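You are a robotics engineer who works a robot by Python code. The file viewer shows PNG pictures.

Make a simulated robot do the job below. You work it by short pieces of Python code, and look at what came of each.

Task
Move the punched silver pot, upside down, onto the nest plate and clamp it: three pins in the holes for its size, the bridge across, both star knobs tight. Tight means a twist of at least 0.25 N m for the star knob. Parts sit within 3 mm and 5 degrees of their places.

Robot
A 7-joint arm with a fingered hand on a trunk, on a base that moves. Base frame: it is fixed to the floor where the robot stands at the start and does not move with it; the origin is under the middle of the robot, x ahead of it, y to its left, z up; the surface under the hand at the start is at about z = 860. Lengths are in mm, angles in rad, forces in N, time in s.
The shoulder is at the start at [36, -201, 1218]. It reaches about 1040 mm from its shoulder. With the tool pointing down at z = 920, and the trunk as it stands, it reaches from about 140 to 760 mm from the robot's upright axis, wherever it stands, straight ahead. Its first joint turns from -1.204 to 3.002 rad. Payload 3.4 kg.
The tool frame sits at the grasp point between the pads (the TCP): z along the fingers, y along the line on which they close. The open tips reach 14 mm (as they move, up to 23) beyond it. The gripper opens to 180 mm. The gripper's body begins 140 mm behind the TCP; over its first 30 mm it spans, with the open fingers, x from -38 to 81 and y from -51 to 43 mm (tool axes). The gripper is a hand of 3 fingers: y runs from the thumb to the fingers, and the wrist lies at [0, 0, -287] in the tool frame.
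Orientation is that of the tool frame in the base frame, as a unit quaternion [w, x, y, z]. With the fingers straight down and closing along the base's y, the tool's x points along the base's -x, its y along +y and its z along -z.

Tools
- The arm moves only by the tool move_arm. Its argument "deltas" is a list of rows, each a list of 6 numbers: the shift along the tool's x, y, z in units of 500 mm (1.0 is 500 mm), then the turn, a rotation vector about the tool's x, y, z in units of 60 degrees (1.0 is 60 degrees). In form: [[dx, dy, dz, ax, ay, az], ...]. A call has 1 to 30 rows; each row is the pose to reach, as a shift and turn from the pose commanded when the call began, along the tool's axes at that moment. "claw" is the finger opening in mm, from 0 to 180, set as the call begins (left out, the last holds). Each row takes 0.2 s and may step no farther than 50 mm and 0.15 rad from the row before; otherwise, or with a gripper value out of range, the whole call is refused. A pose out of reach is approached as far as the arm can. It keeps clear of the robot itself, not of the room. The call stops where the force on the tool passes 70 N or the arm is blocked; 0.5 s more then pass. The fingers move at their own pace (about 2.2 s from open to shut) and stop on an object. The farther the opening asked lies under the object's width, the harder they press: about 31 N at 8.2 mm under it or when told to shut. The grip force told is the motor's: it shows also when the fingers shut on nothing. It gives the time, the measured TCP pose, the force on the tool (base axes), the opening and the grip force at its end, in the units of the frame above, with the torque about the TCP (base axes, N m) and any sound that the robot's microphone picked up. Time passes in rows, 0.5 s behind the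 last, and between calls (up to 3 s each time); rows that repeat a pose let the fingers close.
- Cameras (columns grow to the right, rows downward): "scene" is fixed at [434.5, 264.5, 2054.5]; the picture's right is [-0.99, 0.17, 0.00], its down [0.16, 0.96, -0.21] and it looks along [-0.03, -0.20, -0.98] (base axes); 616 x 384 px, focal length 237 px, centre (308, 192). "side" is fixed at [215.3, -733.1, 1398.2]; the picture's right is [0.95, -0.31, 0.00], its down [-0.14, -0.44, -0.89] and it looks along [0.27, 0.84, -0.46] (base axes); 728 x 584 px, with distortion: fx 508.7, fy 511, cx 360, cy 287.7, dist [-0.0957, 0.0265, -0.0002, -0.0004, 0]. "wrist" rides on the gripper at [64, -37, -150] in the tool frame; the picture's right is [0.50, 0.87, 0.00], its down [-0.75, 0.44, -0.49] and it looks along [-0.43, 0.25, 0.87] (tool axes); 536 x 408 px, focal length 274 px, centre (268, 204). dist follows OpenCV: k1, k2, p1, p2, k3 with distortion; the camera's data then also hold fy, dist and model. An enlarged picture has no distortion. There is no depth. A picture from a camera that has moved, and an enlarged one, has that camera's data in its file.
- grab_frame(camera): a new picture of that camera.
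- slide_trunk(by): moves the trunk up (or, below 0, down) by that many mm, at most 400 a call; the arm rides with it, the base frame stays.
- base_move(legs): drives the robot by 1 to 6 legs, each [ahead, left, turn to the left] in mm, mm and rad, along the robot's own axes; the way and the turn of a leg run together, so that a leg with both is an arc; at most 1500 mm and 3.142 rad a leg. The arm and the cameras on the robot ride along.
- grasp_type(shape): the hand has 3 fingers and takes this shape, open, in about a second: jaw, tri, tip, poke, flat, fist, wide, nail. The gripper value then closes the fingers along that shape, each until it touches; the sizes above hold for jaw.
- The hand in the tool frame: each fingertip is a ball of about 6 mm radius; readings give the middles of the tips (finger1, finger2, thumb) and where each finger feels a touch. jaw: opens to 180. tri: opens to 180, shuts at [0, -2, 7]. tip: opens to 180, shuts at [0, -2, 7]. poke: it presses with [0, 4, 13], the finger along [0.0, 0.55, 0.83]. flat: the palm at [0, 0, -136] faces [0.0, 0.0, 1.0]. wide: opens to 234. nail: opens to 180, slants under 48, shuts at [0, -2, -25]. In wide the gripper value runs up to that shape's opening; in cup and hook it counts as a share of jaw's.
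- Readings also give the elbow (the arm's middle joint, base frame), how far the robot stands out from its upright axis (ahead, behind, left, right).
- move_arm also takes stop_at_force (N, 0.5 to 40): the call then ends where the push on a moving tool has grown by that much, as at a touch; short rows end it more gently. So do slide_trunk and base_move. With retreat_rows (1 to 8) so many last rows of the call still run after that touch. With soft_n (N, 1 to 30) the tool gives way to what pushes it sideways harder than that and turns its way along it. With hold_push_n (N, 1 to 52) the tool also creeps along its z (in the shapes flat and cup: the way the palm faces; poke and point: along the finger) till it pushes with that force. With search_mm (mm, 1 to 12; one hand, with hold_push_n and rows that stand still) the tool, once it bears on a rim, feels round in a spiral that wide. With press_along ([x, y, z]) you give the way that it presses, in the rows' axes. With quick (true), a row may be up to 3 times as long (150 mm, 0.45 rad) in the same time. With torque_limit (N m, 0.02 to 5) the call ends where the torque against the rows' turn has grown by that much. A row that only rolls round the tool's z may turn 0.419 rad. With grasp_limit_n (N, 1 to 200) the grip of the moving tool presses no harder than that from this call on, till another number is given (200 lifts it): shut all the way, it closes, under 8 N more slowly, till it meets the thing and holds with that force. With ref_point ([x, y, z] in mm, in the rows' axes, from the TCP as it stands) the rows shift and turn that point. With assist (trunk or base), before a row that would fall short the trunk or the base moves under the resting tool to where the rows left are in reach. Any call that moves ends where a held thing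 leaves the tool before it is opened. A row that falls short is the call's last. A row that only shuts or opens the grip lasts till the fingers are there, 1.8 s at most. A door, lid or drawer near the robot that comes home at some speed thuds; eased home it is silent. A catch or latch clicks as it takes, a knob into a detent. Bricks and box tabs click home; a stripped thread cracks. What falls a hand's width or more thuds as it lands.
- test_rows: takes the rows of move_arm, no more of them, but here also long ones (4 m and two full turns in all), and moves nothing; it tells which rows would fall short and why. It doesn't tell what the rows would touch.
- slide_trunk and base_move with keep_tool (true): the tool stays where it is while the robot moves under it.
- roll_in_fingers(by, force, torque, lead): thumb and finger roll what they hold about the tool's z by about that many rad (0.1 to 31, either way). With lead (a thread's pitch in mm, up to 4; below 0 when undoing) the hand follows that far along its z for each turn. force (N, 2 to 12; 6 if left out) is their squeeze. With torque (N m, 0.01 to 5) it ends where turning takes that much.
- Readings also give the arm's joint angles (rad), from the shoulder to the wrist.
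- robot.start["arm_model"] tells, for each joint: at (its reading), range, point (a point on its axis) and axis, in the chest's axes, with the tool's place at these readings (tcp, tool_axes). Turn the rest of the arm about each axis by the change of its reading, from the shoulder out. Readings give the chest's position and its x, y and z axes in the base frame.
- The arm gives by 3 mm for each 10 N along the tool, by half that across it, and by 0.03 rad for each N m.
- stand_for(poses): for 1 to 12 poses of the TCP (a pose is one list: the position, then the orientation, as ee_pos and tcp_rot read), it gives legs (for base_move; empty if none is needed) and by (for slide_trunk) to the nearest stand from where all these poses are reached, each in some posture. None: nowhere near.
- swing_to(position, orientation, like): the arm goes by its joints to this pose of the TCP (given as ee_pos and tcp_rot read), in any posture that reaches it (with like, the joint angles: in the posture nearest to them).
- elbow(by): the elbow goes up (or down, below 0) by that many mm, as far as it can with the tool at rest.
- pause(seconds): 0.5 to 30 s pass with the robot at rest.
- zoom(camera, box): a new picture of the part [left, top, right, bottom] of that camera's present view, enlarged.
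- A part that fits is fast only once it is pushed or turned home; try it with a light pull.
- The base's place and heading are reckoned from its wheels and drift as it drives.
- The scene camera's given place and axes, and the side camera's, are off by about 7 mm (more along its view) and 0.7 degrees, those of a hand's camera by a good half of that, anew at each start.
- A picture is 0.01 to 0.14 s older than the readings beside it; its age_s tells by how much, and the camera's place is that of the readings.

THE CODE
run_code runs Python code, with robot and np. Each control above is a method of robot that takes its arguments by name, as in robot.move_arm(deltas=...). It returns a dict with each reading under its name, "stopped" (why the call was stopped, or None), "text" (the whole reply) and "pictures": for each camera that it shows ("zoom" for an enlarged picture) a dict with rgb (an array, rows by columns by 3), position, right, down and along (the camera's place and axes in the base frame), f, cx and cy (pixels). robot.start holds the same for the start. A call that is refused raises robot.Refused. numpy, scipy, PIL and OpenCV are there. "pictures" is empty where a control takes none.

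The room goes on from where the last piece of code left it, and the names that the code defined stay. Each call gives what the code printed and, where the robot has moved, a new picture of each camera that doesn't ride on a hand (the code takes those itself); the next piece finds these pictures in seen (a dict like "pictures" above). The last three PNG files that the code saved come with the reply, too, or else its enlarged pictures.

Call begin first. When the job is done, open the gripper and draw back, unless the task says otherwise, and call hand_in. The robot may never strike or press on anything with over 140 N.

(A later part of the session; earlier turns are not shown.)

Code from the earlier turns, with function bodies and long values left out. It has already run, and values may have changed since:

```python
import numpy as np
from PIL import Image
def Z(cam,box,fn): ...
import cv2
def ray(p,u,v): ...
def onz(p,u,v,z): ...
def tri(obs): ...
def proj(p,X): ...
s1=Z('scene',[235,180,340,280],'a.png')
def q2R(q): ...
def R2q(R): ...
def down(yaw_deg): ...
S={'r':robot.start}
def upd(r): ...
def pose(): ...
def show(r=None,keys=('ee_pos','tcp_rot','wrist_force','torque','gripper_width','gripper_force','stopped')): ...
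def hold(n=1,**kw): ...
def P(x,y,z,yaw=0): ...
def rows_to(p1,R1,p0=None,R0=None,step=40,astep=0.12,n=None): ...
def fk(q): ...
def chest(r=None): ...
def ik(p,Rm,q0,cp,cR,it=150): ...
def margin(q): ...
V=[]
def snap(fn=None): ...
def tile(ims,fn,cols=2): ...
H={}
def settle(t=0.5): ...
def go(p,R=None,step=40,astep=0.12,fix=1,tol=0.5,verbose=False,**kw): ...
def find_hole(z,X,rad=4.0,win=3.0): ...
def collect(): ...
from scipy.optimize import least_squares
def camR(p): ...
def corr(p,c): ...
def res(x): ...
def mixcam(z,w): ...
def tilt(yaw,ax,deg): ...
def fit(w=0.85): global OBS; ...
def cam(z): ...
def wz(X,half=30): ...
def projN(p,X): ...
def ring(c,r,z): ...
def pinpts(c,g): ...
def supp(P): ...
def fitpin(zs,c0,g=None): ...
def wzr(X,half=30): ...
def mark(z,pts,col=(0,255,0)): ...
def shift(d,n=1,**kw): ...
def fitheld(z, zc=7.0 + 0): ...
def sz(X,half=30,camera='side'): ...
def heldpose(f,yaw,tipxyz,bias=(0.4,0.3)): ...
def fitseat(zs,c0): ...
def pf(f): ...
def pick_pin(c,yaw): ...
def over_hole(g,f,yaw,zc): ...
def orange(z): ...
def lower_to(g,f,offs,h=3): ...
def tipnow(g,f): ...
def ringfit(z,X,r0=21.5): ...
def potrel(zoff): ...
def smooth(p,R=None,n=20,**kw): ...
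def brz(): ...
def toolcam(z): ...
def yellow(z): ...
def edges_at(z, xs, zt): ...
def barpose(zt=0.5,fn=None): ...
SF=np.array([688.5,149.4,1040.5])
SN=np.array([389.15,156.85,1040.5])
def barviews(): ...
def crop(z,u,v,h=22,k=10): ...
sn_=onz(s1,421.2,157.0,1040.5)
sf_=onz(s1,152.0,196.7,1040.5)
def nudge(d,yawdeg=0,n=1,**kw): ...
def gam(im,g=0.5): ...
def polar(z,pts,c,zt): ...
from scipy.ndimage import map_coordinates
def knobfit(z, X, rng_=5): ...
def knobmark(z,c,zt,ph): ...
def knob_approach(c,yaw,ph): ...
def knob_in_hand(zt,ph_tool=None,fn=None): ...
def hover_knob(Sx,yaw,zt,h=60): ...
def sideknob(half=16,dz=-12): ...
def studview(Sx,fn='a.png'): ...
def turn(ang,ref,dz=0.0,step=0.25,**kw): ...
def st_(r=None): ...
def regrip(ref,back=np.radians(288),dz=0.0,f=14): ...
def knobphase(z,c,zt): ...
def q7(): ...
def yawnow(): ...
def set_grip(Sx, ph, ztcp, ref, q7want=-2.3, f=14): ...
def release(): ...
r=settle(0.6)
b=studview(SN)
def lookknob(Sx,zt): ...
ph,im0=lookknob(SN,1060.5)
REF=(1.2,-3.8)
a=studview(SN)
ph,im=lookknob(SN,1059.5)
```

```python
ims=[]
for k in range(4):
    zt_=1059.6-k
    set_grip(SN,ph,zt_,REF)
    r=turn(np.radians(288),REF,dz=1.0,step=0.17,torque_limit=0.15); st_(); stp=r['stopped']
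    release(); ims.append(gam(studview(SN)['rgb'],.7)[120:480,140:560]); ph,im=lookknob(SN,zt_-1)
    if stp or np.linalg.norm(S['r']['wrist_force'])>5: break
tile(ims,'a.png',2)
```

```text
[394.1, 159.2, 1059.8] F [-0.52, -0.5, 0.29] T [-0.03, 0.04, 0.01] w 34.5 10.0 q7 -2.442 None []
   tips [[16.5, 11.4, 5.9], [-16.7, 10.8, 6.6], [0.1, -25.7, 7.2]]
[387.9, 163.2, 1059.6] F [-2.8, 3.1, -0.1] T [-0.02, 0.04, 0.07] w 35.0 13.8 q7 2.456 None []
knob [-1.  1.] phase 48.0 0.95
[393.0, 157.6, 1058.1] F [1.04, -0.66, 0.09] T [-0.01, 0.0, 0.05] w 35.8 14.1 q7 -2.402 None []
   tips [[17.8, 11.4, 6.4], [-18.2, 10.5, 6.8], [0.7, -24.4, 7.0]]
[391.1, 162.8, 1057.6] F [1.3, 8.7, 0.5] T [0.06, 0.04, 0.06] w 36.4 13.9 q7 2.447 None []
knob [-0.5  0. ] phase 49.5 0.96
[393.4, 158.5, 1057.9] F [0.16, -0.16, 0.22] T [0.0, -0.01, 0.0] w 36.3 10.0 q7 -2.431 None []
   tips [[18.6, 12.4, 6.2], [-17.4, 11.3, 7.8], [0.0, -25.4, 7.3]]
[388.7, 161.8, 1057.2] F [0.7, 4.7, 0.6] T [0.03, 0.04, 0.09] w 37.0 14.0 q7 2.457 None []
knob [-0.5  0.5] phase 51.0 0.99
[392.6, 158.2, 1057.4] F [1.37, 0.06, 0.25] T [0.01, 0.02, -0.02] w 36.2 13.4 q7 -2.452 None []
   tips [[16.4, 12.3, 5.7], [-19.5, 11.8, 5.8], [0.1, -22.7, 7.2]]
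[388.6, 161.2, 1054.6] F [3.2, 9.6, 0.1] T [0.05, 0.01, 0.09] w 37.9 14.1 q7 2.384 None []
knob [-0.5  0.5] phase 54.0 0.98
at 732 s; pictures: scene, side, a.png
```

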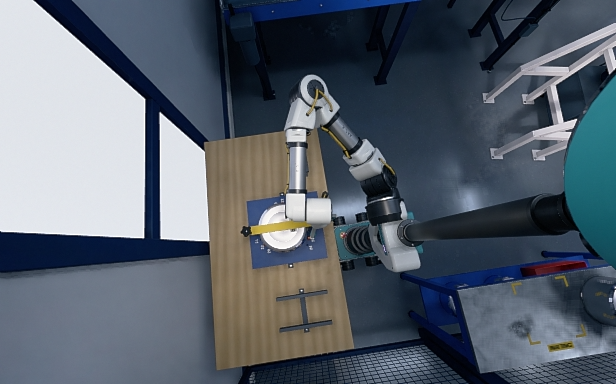

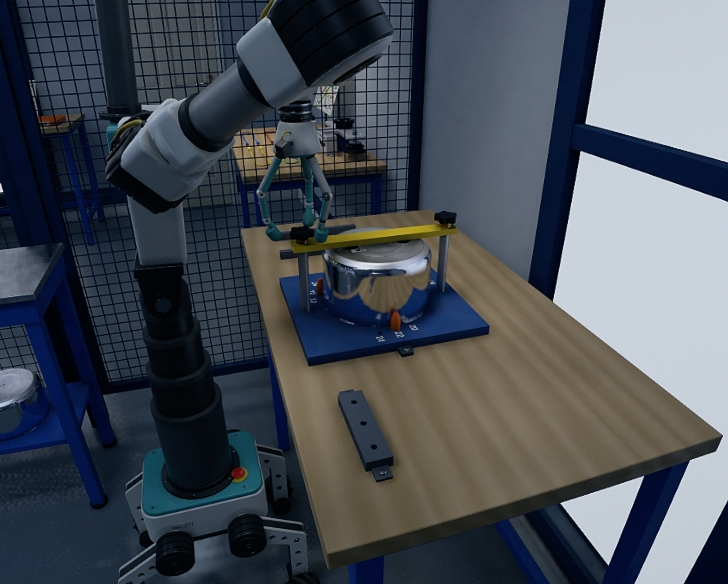

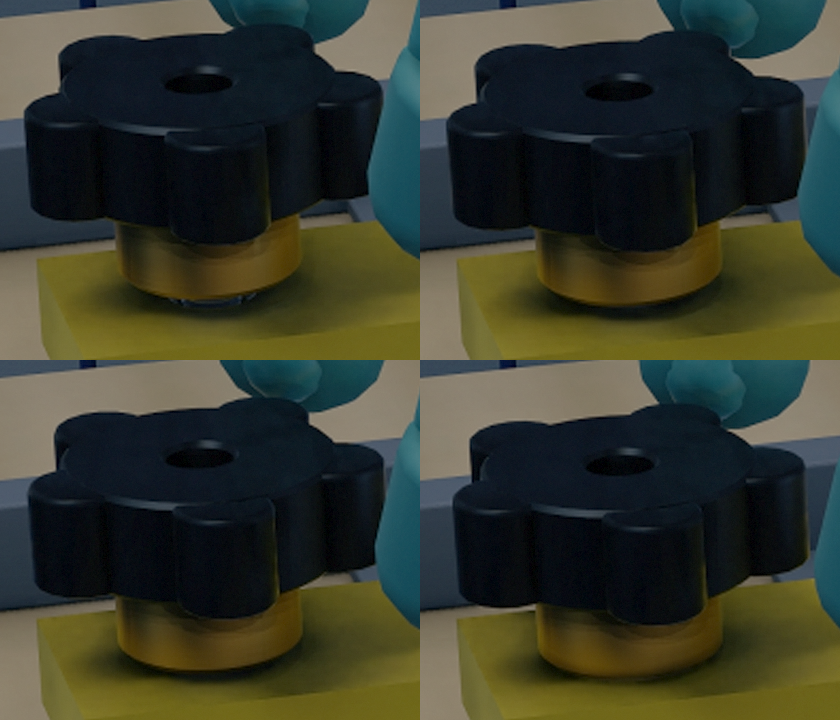

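```python
REF=(0.6,-3.0)
def axis_torque(Sx,n=6):
    T=[];F=[]
    for i in range(n):
        r=settle(0.5); T.append(r['torque']); F.append(r['mean force'])
    T=np.mean(T,0);F=np.mean(F,0); rr=(np.r_[Sx[:2],0]-np.r_[pose()[0][:2],0])/1000
    tz=T[2]-np.cross(rr,F)[2]; print('   axis torque %.3f'%tz,'F',F); return tz
set_grip(SN,ph,1055.3,REF,q7want=-2.0,f=22); axis_torque(SN,4)
r=turn(np.radians(216),REF,dz=0.6,step=0.125,torque_limit=0.15); st_(); print(r['fingertips']); axis_torque(SN,4)
Image.fromarray(gam(studview(SN)['rgb'],.8)).save('a.png')
```

```text
[390.5, 155.8, 1052.6] F [0.24, -1.19, 0.09] T [0.0, -0.01, 0.04] w 35.0 21.9 q7 -1.285 None []
   tips [[16.8, 12.2, 6.4], [-18.3, 13.3, 7.3], [0.1, -22.9, 5.5]]
   axis torque 0.001 F [ 1.91 -3.71  0.24]
Traceback (most recent call last):
  File "code91", line 10, in <module>
    r=turn(np.radians(216),REF,dz=0.6,step=0.125,torque_limit=0.15); st_(); print(r['fingertips']); axis_torque(SN,4)
  File "code76", line 5, in turn
    return upd(robot.move_arm(deltas=rows,ref_point=[float(ref[0]),float(ref[1]),0.0],**kw))
               ~~~~~~~~~~~~~~^^^^^^^^^^^^^^^^^^^^^^^^^^^^^^^^^^^^^^^^^^^^^^^^^^^^^^^^^^^^^^
Refused: the rows must be a list of 1 to 30 entries
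at 742 s; pictures: scene, side
```

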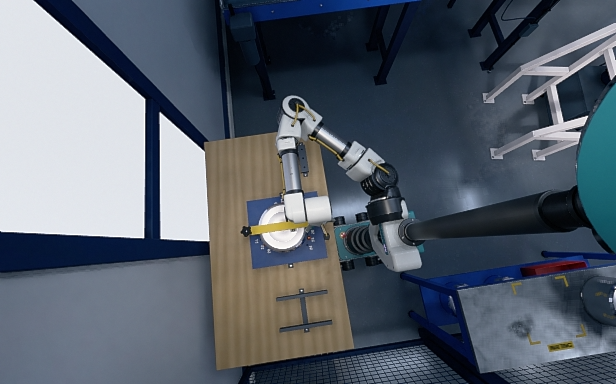

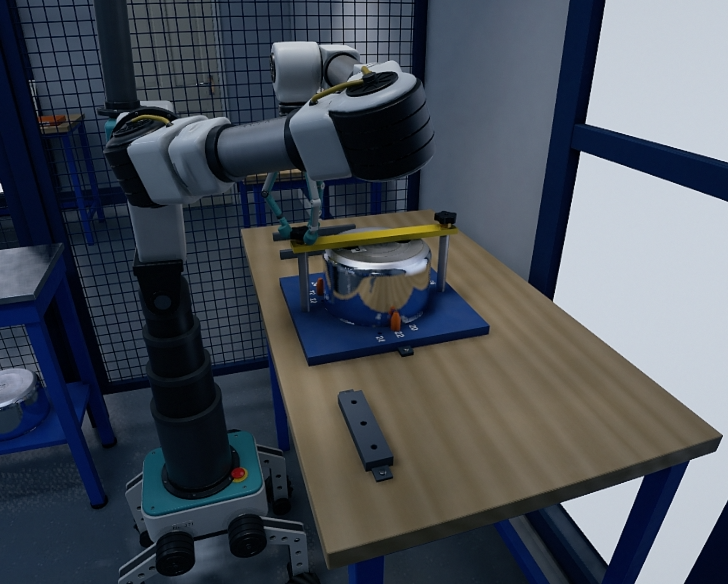

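```python
hold(3,claw=56); shift([0.6,-1.0,2.5]); hold(6,claw=10,grasp_limit_n=22); st_(); print(S['r']['fingertips']); axis_torque(SN,3)
r=turn(np.radians(170),REF,dz=0.5,step=0.1,torque_limit=0.15); st_(); print(r['fingertips']); axis_torque(SN,4)
Image.fromarray(gam(studview(SN)['rgb'],.8)).save('a.png')
```

```text
[390.5, 154.1, 1056.8] F [-0.5, -0.95, 0.19] T [-0.02, -0.03, 0.01] w 33.8 21.9 q7 -1.29 None []
[[18.4, 12.6, 6.2], [-18.5, 12.3, 7.5], [-0.1, -22.5, 7.7]]
   axis torque 0.041 F [ 0.59 -2.18 -0.14]
[384.9, 152.4, 1056.8] F [-1.1, -0.7, 0.4] T [0.03, -0.02, 0.06] w 34.8 22.5 q7 -0.084 stopped in row 14: the torque grew by the amount asked; the commanded pose is now the measured one []
[[20.6, 9.0, 7.3], [-19.0, 10.1, 6.4], [0.1, -24.0, 7.6]]
   axis torque 0.051 F [-1.49 -0.14  0.13]
at 754 s; pictures: scene, side, a.png
```

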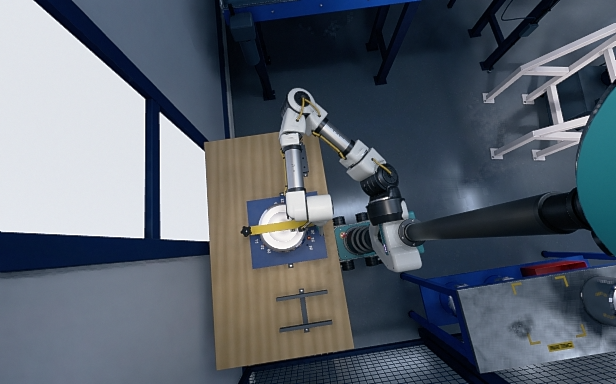

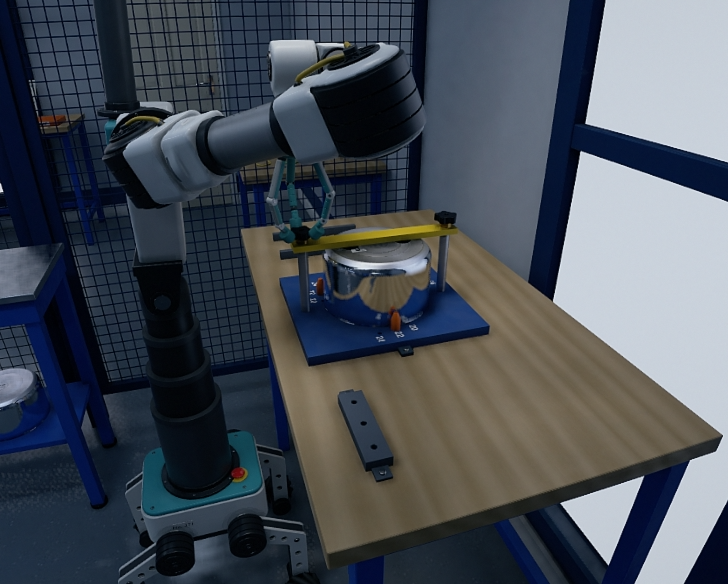

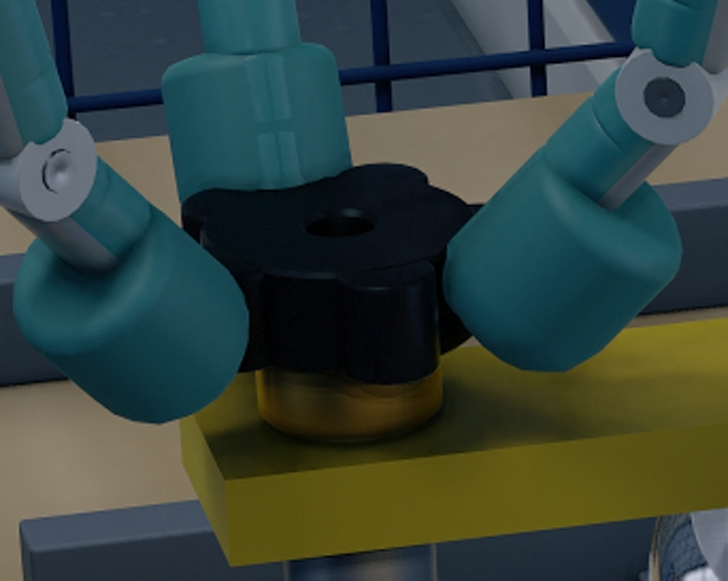

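```python
def goto_knob(Sx,zt_=1055):
    release(); shift([0,0,55],n=4,stop_at_force=5); assert not S['r']['stopped']
    R=pose()[1]; R=down(yawnow())
    go(np.r_[Sx[:2],1110]-R.apply([REF[0],REF[1],0]),R,fix=0)
    go(np.r_[Sx[:2],zt_+1]-R.apply([REF[0],REF[1],0]),R,fix=1,step=14,stop_at_force=5); assert not S['r']['stopped']
    return lookknob(Sx,zt_)
ph,im=goto_knob(SF); Image.fromarray(gam(im,.7)).save('b.png')
set_grip(SF,ph,1055.5,REF,q7want=-1.5,f=22); axis_torque(SF,3)
r=turn(np.radians(170),REF,dz=0.5,step=0.1,torque_limit=0.15); st_(); print(r['fingertips']); axis_torque(SF,4)
Image.fromarray(gam(studview(SF)['rgb'],.8)).save('a.png')
```

```text
knob [ 2.  -0.5] phase 4.5 0.9
[689.2, 145.6, 1054.1] F [0.01, 0.02, 0.13] T [-0.01, 0.03, 0.0] w 35.2 21.6 q7 -1.154 None []
   tips [[15.2, 11.4, 6.5], [-13.2, 9.5, 4.9], [-0.4, -25.9, 7.2]]
   axis torque -0.001 F [ 1.17 -2.85 -0.12]
[685.9, 146.9, 1055.6] F [-1.5, -1.3, -0.3] T [-0.06, 0.06, 0.05] w 36.0 22.1 q7 -0.14 stopped in row 12: the torque grew by the amount asked; the commanded pose is now the measured one []
[[16.5, 9.5, 6.1], [-12.4, 9.0, 5.5], [-0.4, -25.8, 7.0]]
   axis torque 0.049 F [-1.34 -1.92  0.47]
at 779 s; pictures: scene, side, b.png, a.png
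```

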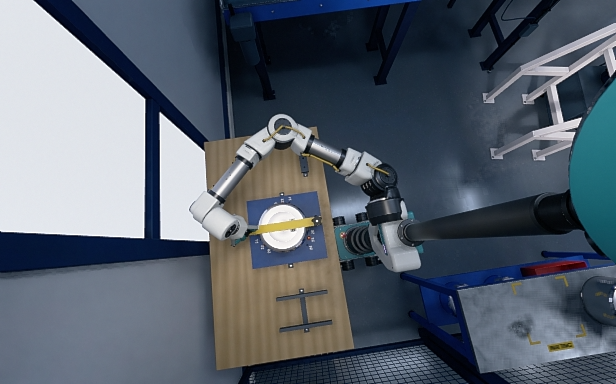

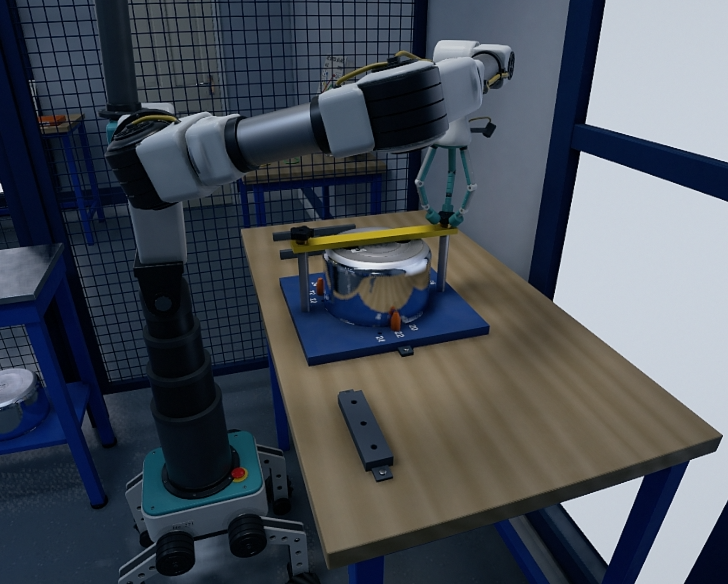

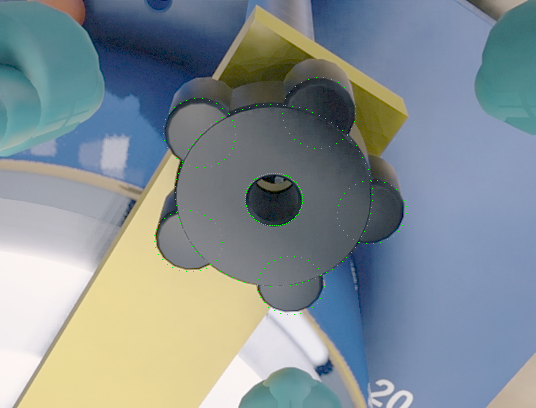

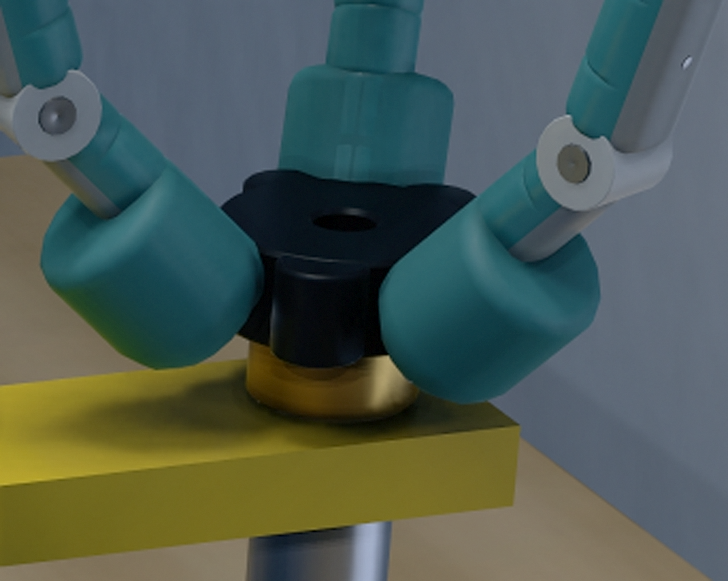

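```python
def tighten(Sx,target=0.48,step=0.08,maxsteps=16):
    for k in range(maxsteps):
        r=turn(step,REF,step=0.04)
        snd=[l for l in r['text'].split('\n') if 'sound' in l.lower() or 'crack' in l.lower() or 'click' in l.lower()]
        print(round(q7(),3),r['torque'][2],r['fingertips'],snd,end=' ')
        tz=axis_torque(Sx,3)
        if tz>=target or r['stopped'] or snd or np.linalg.norm(S['r']['mean force'])>15: break
    return tz
hold(4,claw=10,grasp_limit_n=28); st_()
tz=tighten(SF)
Image.fromarray(gam(studview(SF)['rgb'],.8)).save('a.png')
```

```text
[686.0, 146.8, 1055.5] F [-0.91, -1.48, 0.12] T [-0.08, 0.08, 0.07] w 35.6 28.2 q7 -0.141 None []
-0.063 0.21 [[16.9, 8.9, 5.3], [-11.2, 8.6, 4.5], [0.2, -25.6, 5.9]] []    axis torque 0.189 F [-1.69  0.14  0.11]
0.019 0.23 [[16.9, 8.9, 5.3], [-12.3, 8.0, 5.2], [0.2, -25.6, 5.9]] []    axis torque 0.245 F [-2.48 -2.03  0.22]
0.103 0.26 [[16.2, 9.2, 5.9], [-12.3, 8.0, 5.2], [0.2, -25.6, 5.9]] []    axis torque 0.262 F [-0.73 -2.84  0.75]
0.176 0.29 [[14.8, 9.9, 5.1], [-12.3, 8.0, 5.2], [-0.1, -26.9, 6.1]] []    axis torque 0.285 F [0.36 1.6  2.71]
0.257 0.32 [[14.8, 9.9, 5.1], [-13.2, 8.5, 4.8], [-0.1, -26.9, 6.1]] []    axis torque 0.287 F [-0.38  2.46  1.03]
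0.337 0.33 [[14.8, 9.9, 5.1], [-11.8, 8.9, 4.7], [-0.1, -26.9, 6.1]] []    axis torque 0.346 F [-1.2   1.96  0.76]
0.414 0.37 [[14.8, 9.9, 5.1], [-11.8, 8.9, 4.7], [0.2, -25.7, 5.4]] []    axis torque 0.367 F [-3.73  2.12  0.24]
0.487 0.37 [[14.8, 9.9, 5.1], [-11.8, 9.6, 5.8], [-0.6, -26.8, 6.1]] []    axis torque 0.344 F [-3.39  3.39  2.15]
0.564 0.23 [[13.4, 8.3, 5.2], [-14.2, 10.3, 5.1], [-0.6, -26.8, 6.1]] []    axis torque 0.195 F [-2.44  1.15  0.79]
0.649 0.33 [[14.3, 6.7, 4.5], [-13.9, 10.1, 5.3], [-0.6, -26.8, 6.1]] []    axis torque 0.324 F [-1.21 -0.43  0.55]
0.73 0.37 [[14.9, 5.4, 4.6], [-11.8, 10.0, 5.4], [0.6, -25.7, 6.0]] []    axis torque 0.378 F [-3.57  0.22  0.12]
0.803 0.49 [[14.9, 5.4, 4.6], [-11.8, 10.0, 5.4], [-0.2, -25.2, 6.1]] []    axis torque 0.440 F [-3.96  0.9   0.15]
0.885 0.47 [[16.4, 4.8, 4.8], [-11.2, 11.2, 5.2], [-0.2, -25.2, 6.1]] []    axis torque 0.425 F [-3.25  1.24  0.1 ]
0.965 0.5 [[15.7, 5.0, 5.3], [-11.5, 10.1, 4.6], [0.2, -27.7, 6.0]] []    axis torque 0.459 F [-3.12  0.93  0.17]
1.049 0.52 [[15.7, 5.0, 5.3], [-10.7, 9.7, 5.1], [0.2, -27.7, 6.0]] []    axis torque 0.473 F [-2.58  2.42  0.08]
1.127 0.56 [[16.4, 5.0, 5.1], [-10.7, 10.6, 5.3], [0.2, -27.7, 6.0]] []    axis torque 0.501 F [-2.24  2.87  2.45]
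at 823 s; pictures: scene, side, a.png
```

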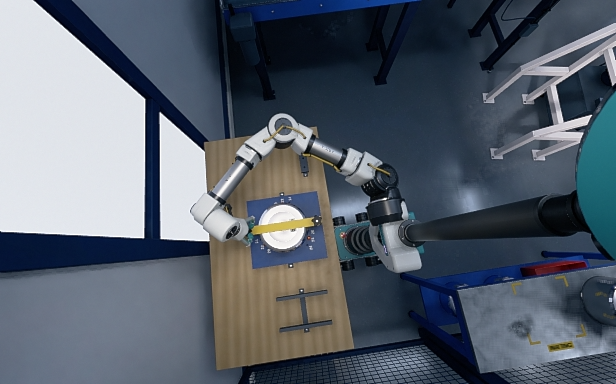

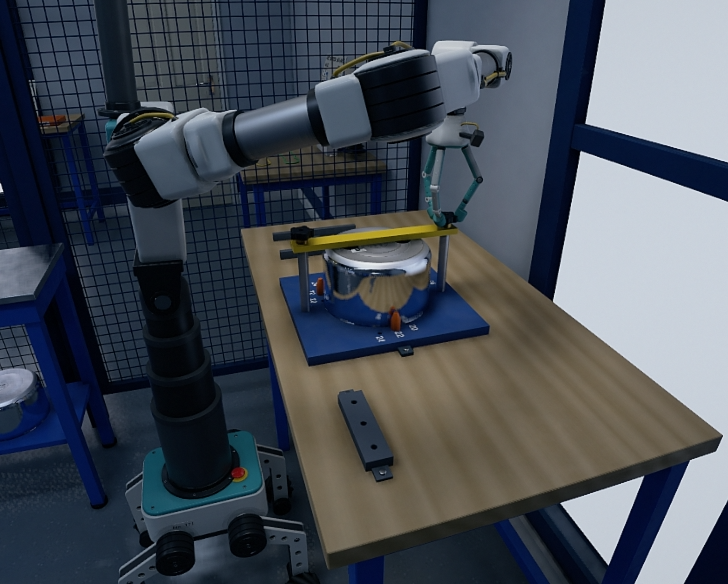

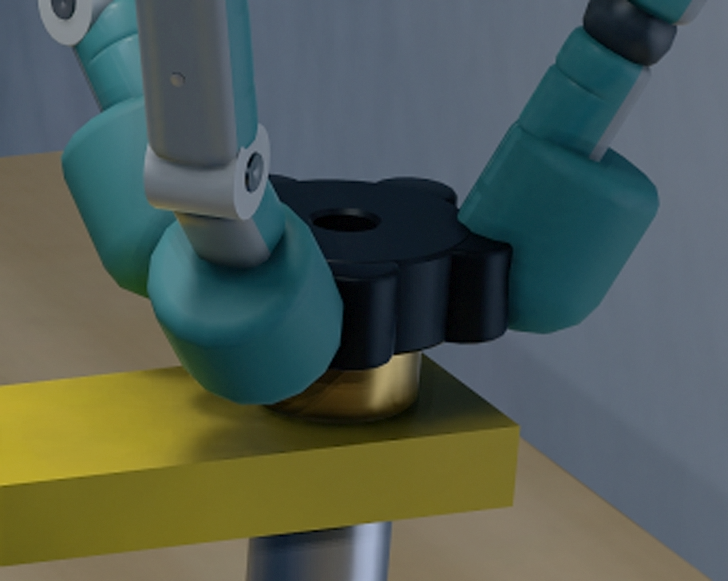

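```python
release(); phF,imF=lookknob(SF,1055)
ph,im=goto_knob(SN); phN0=ph
set_grip(SN,ph,1055.5,REF,q7want=-1.3,f=28); axis_torque(SN,3)
tz=tighten(SN,target=0.48,step=0.1,maxsteps=20)
Image.fromarray(gam(studview(SN)['rgb'],.8)).save('a.png'); tile([gam(imF,.7),gam(im,.7)],'b.png')
```

```text
knob [0.  0.5] phase 30.0 0.94
knob [-1.5 -1. ] phase 61.5 0.89
[392.7, 156.1, 1056.1] F [-0.45, 1.25, 0.25] T [0.04, -0.03, -0.09] w 34.9 28.0 q7 -1.374 None []
   tips [[13.9, 10.8, 4.7], [-13.3, 11.1, 6.2], [-0.1, -25.0, 6.1]]
   axis torque -0.021 F [1.63 1.61 0.07]
-1.283 0.18 [[15.4, 7.7, 4.9], [-10.9, 10.1, 5.5], [-0.1, -26.6, 5.6]] []    axis torque 0.101 F [ 4.03 -2.82 -0.1 ]
-1.19 0.24 [[15.9, 9.0, 5.0], [-12.3, 10.1, 5.6], [-0.1, -26.6, 5.6]] []    axis torque 0.146 F [ 2.83 -3.4   0.01]
-1.089 0.22 [[15.9, 9.0, 5.0], [-12.3, 10.1, 5.6], [-0.1, -26.6, 5.6]] []    axis torque 0.159 F [ 3.99 -5.09  0.19]
-0.993 0.27 [[15.9, 9.0, 5.0], [-12.1, 10.4, 5.0], [-0.1, -26.6, 5.6]] []    axis torque 0.184 F [ 2.02 -3.73 -0.19]
-0.894 0.29 [[15.9, 7.6, 5.4], [-11.2, 10.9, 6.2], [-0.1, -26.6, 5.6]] []    axis torque 0.199 F [ 3.58 -3.49 -0.03]
-0.801 0.34 [[14.9, 7.7, 5.1], [-12.0, 11.0, 6.5], [-0.1, -26.6, 5.6]] []    axis torque 0.226 F [ 1.25 -4.97  0.24]
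-0.698 0.37 [[16.1, 7.4, 5.4], [-12.8, 10.3, 5.6], [-0.1, -26.6, 5.6]] []    axis torque 0.302 F [ 1.92 -5.31  0.24]
-0.607 0.35 [[16.4, 6.7, 4.7], [-11.6, 11.4, 5.4], [-0.1, -26.6, 5.6]] []    axis torque 0.318 F [ 1.81 -4.24  0.06]
-0.506 0.38 [[16.1, 7.3, 5.4], [-11.6, 11.4, 5.4], [-0.1, -26.6, 5.6]] []    axis torque 0.317 F [ 1.57 -5.87  0.41]
-0.405 0.44 [[15.8, 6.4, 5.6], [-11.0, 12.4, 4.3], [-0.1, -26.6, 5.6]] []    axis torque 0.353 F [ 1.55 -5.73  0.07]
-0.312 0.44 [[16.6, 6.9, 5.4], [-10.7, 11.7, 4.8], [0.7, -25.8, 5.6]] []    axis torque 0.399 F [ 1.48 -5.52  0.11]
-0.211 0.49 [[16.6, 6.9, 5.4], [-10.7, 11.7, 4.8], [0.7, -25.8, 5.6]] []    axis torque 0.409 F [-0.4  -6.27  0.17]
-0.117 0.53 [[16.7, 6.0, 4.9], [-9.9, 12.6, 4.7], [0.7, -25.8, 5.6]] []    axis torque 0.471 F [-0.6  -5.26  0.21]
-0.024 0.72 [[18.3, 6.3, 5.3], [-9.6, 13.6, 5.4], [0.7, -25.8, 5.6]] []    axis torque 0.637 F [-3.96 -6.92  0.46]
at 885 s; pictures: scene, side, a.png, b.png
```

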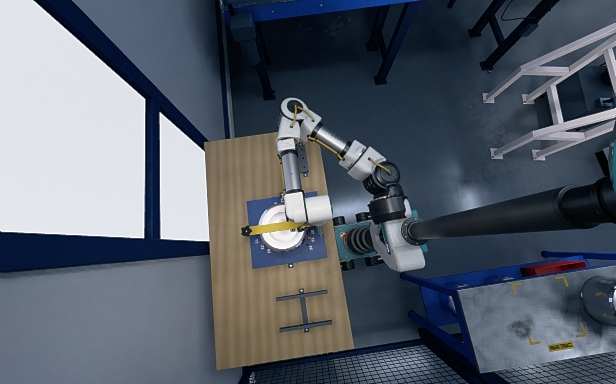

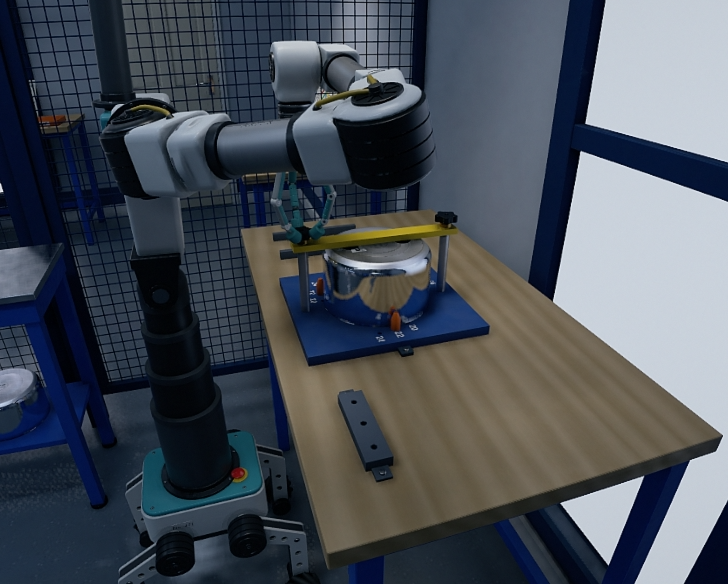

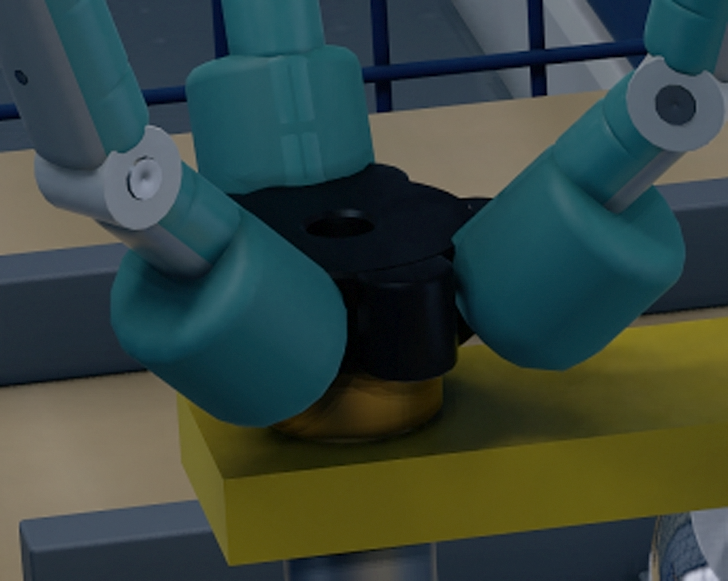

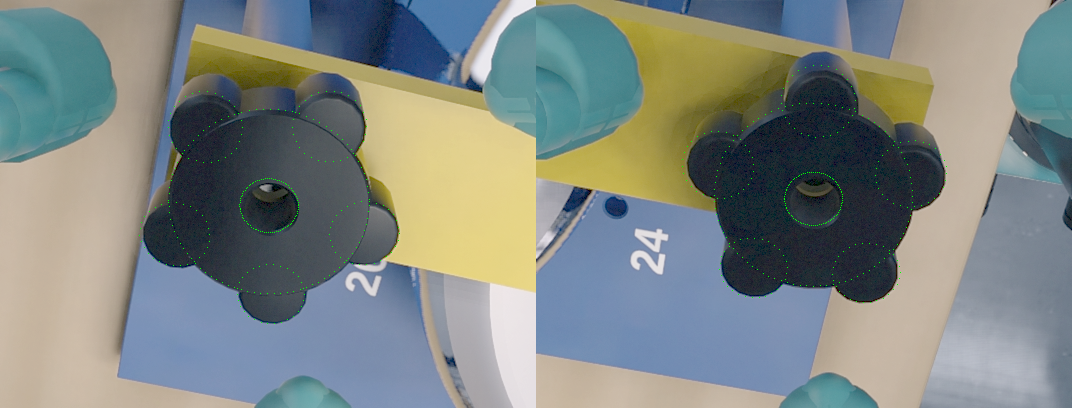

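```python
release(); phN,imN=lookknob(SN,1055)
ph,im=goto_knob(SF); print('far phase before/now',phF,ph)
set_grip(SF,ph,1055.5,REF,q7want=-0.3,f=28); axis_torque(SF,3)
tz=tighten(SF,target=0.52,step=0.07,maxsteps=8)
release(); ph2,im2=lookknob(SF,1055); st_()
```

```text
knob [ 0.5 -0.5] phase 69.0 0.93
knob [ 2.5 -0.5] phase 31.5 0.9
far phase before/now 30.0 31.5
[685.9, 145.9, 1054.2] F [-0.15, 0.5, 0.1] T [-0.02, -0.06, 0.02] w 35.6 27.5 q7 -0.356 None []
   tips [[14.9, 11.3, 5.9], [-12.3, 10.3, 4.4], [-0.3, -25.0, 6.4]]
   axis torque 0.025 F [-1.79 -1.4   0.09]
-0.295 0.21 [[16.3, 8.6, 5.9], [-12.1, 10.2, 5.2], [-0.2, -26.1, 6.7]] []    axis torque 0.204 F [-4.53 -2.54  0.02]
-0.229 0.33 [[17.7, 7.4, 6.1], [-11.3, 9.5, 5.0], [-0.2, -26.1, 6.7]] []    axis torque 0.311 F [-4.11 -2.98 -0.07]
-0.159 0.49 [[18.3, 7.3, 6.1], [-10.5, 11.1, 4.8], [-0.2, -26.1, 6.7]] []    axis torque 0.459 F [-5.1  -3.41  0.02]
-0.087 0.54 [[18.6, 6.9, 5.8], [-9.6, 12.0, 5.1], [-0.2, -26.1, 6.7]] []    axis torque 0.521 F [-5.34 -3.82  0.02]
knob [ 1.  -0.5] phase 27.0 0.88
[683.7, 146.5, 1051.1] F [-0.01, -0.05, -0.1] T [0.02, -0.04, 0.03] w 74.9 0.1 q7 -0.07 None []
at 922 s; pictures: scene, side, 1131_zoom.png, 1140_zoom.png, 1168_zoom.png
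```

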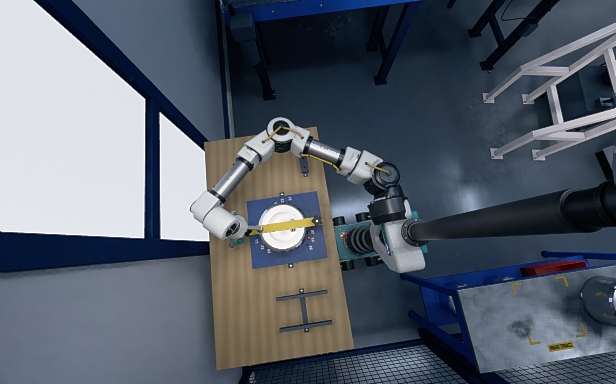

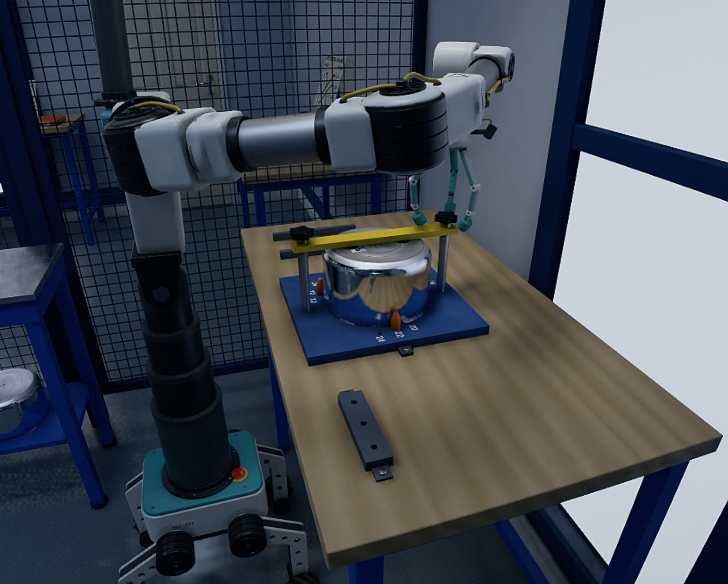

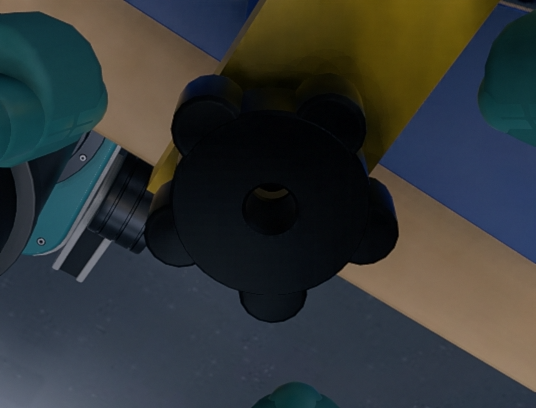

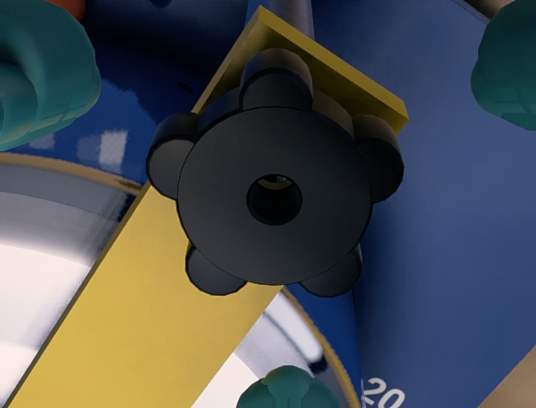

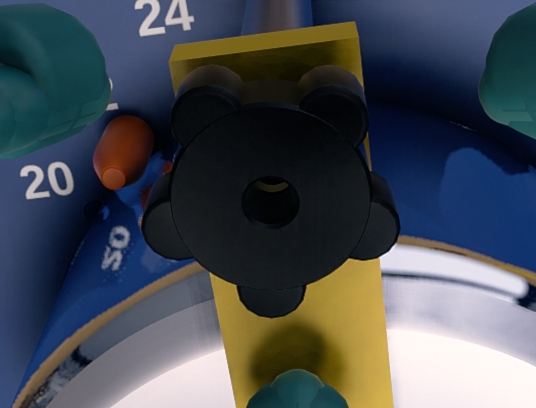

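```python
shift([0,0,80],n=5,stop_at_force=5); st_()
go([600,330,1150],down(240),fix=0,claw=180); settle(); snap(); i1=V[-1]['rgb']
zB=wz(H['B22']+[0,0,18],30); zC=wz(H['C22']+[0,0,18],30)
tile([i1,gam(zB['rgb'],.8),gam(zC['rgb'],.8)],'a.png',3)
go([560,100,1200],down(120),fix=0); go([520,-200,1230],down(60),fix=0); settle(1); show()
Z('scene',[225,180,345,280],'b.png'); Z('side',[270,195,500,375],'c.png');
```

```text
[685.8, 147.6, 1135.4] F [-0.6, 0.0, -0.3] T [-0.02, -0.01, -0.04] w 74.9 0.0 q7 -0.101 None []
{'ee_pos': [520.6, -201.8, 1232.6], 'tcp_rot': [-0.002, -0.499, 0.866, -0.001], 'wrist_force': [0.8, -0.7, 0.5], 'torque': [-0.01, 0.02, -0.03], 'gripper_width': 178.8, 'gripper_force': 0.1, 'stopped': None}
at 938 s; pictures: scene, side, a.png, b.png, c.png
```

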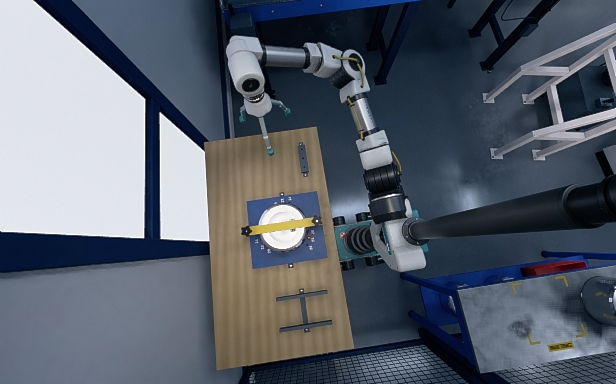

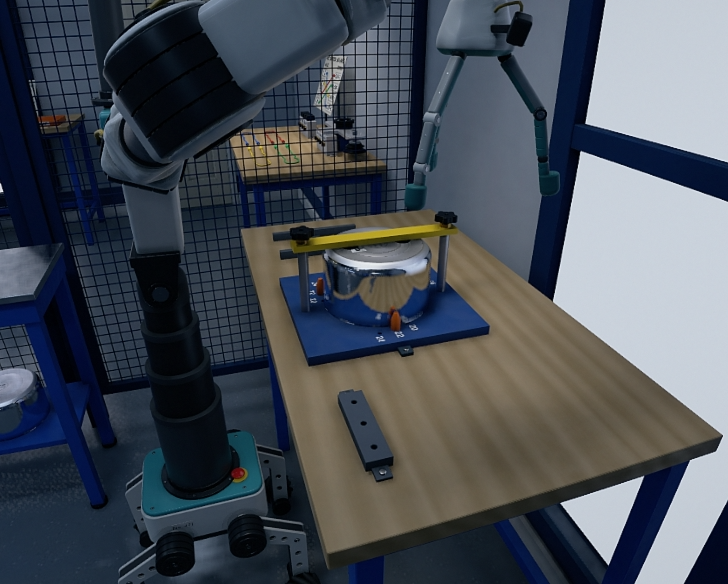

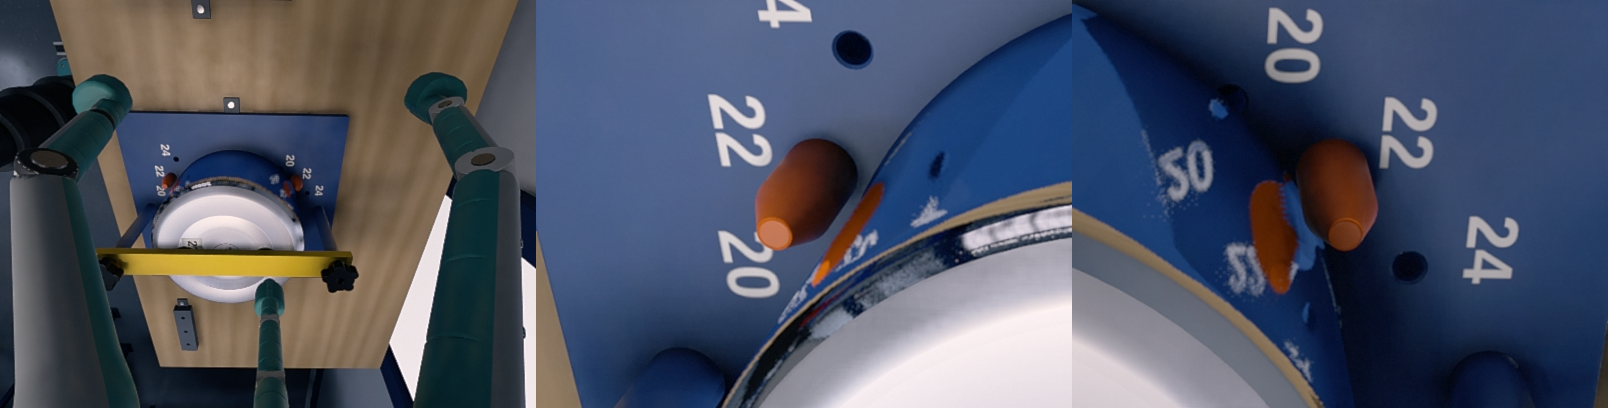

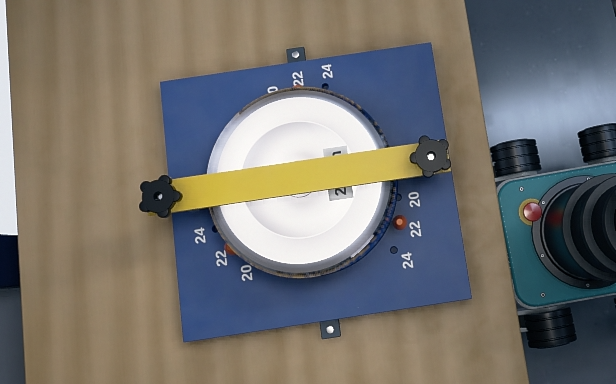

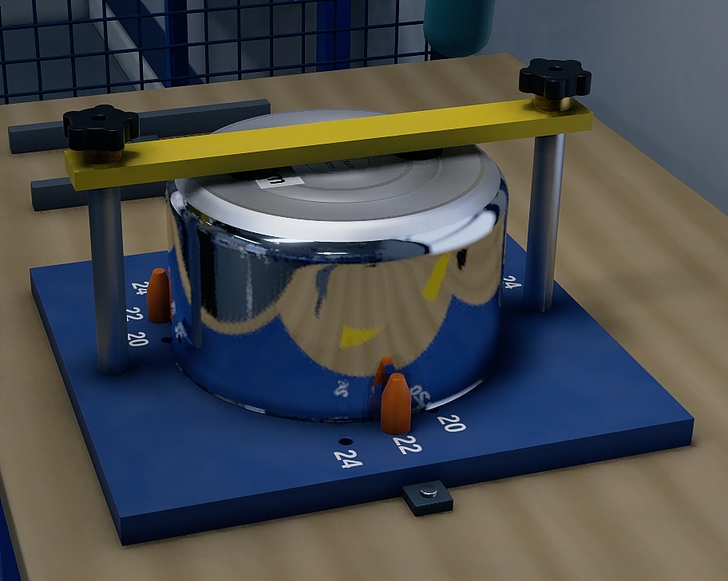

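```python
z=Z('scene',[240,197,324,260],'a.png')
c_top=(sn_+sf_)/2
c_pl=np.mean([onz(s1,290.5,94.5,879.4),onz(s1,390,222.7,879.4),onz(s1,225.5,247,879.4)],0)
w=(1009.5-879.4)/(1040.5-879.4); c_ref=c_pl*(1-w)+c_top*w; print(c_pl,c_top,c_ref)
g=cv2.GaussianBlur(z['rgb'].astype(np.float32).mean(2),(0,0),0.8)
def radial(c,rs,zz,a):
    q=projN(z,np.c_[c[0]+rs*np.cos(a),c[1]+rs*np.sin(a),np.full(len(rs),zz)]); return map_coordinates(g,[q[:,1]-.5,q[:,0]-.5],order=1)
for (r0,r1) in ((58,72),(90,101)):
    P=[]
    for a in np.radians(np.r_[np.arange(25,156,5),np.arange(205,336,5)]):
        rs=np.arange(r0,r1,0.1); d=np.abs(np.gradient(radial(c_ref,rs,1009.5,a))); r=rs[d.argmax()]
        P.append(c_ref[:2]+r*np.array([np.cos(a),np.sin(a)]))
    P=np.array(P); s=least_squares(lambda x:np.linalg.norm(P-x[:2],axis=1)-x[2],[c_ref[0],c_ref[1],(r0+r1)/2],loss='cauchy',f_scale=0.4)
    print('ring r %.1f'%s.x[2],'offset',s.x[:2]-c_ref[:2],'median res %.2f'%np.median(np.abs(s.fun)))
```

```text
[530.66 184.84 879.4 ] [ 531.95  181.89 1040.5 ] [ 531.71  182.46 1009.5 ]
ring r 65.7 offset [0.52 0.06] median res 0.51
ring r 94.0 offset [ 0.77 -0.05] median res 0.15
at 938 s; pictures: a.png
```

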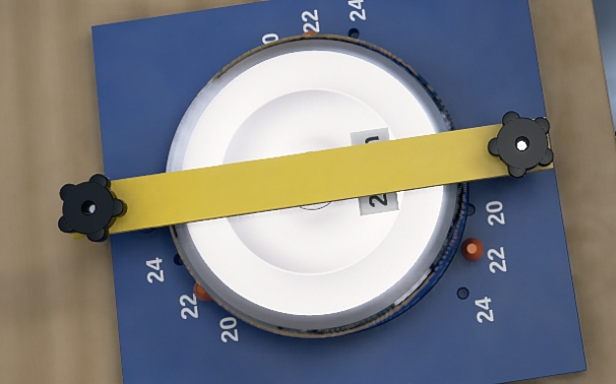

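Request:
hand_in()

```text
Handed in.
```

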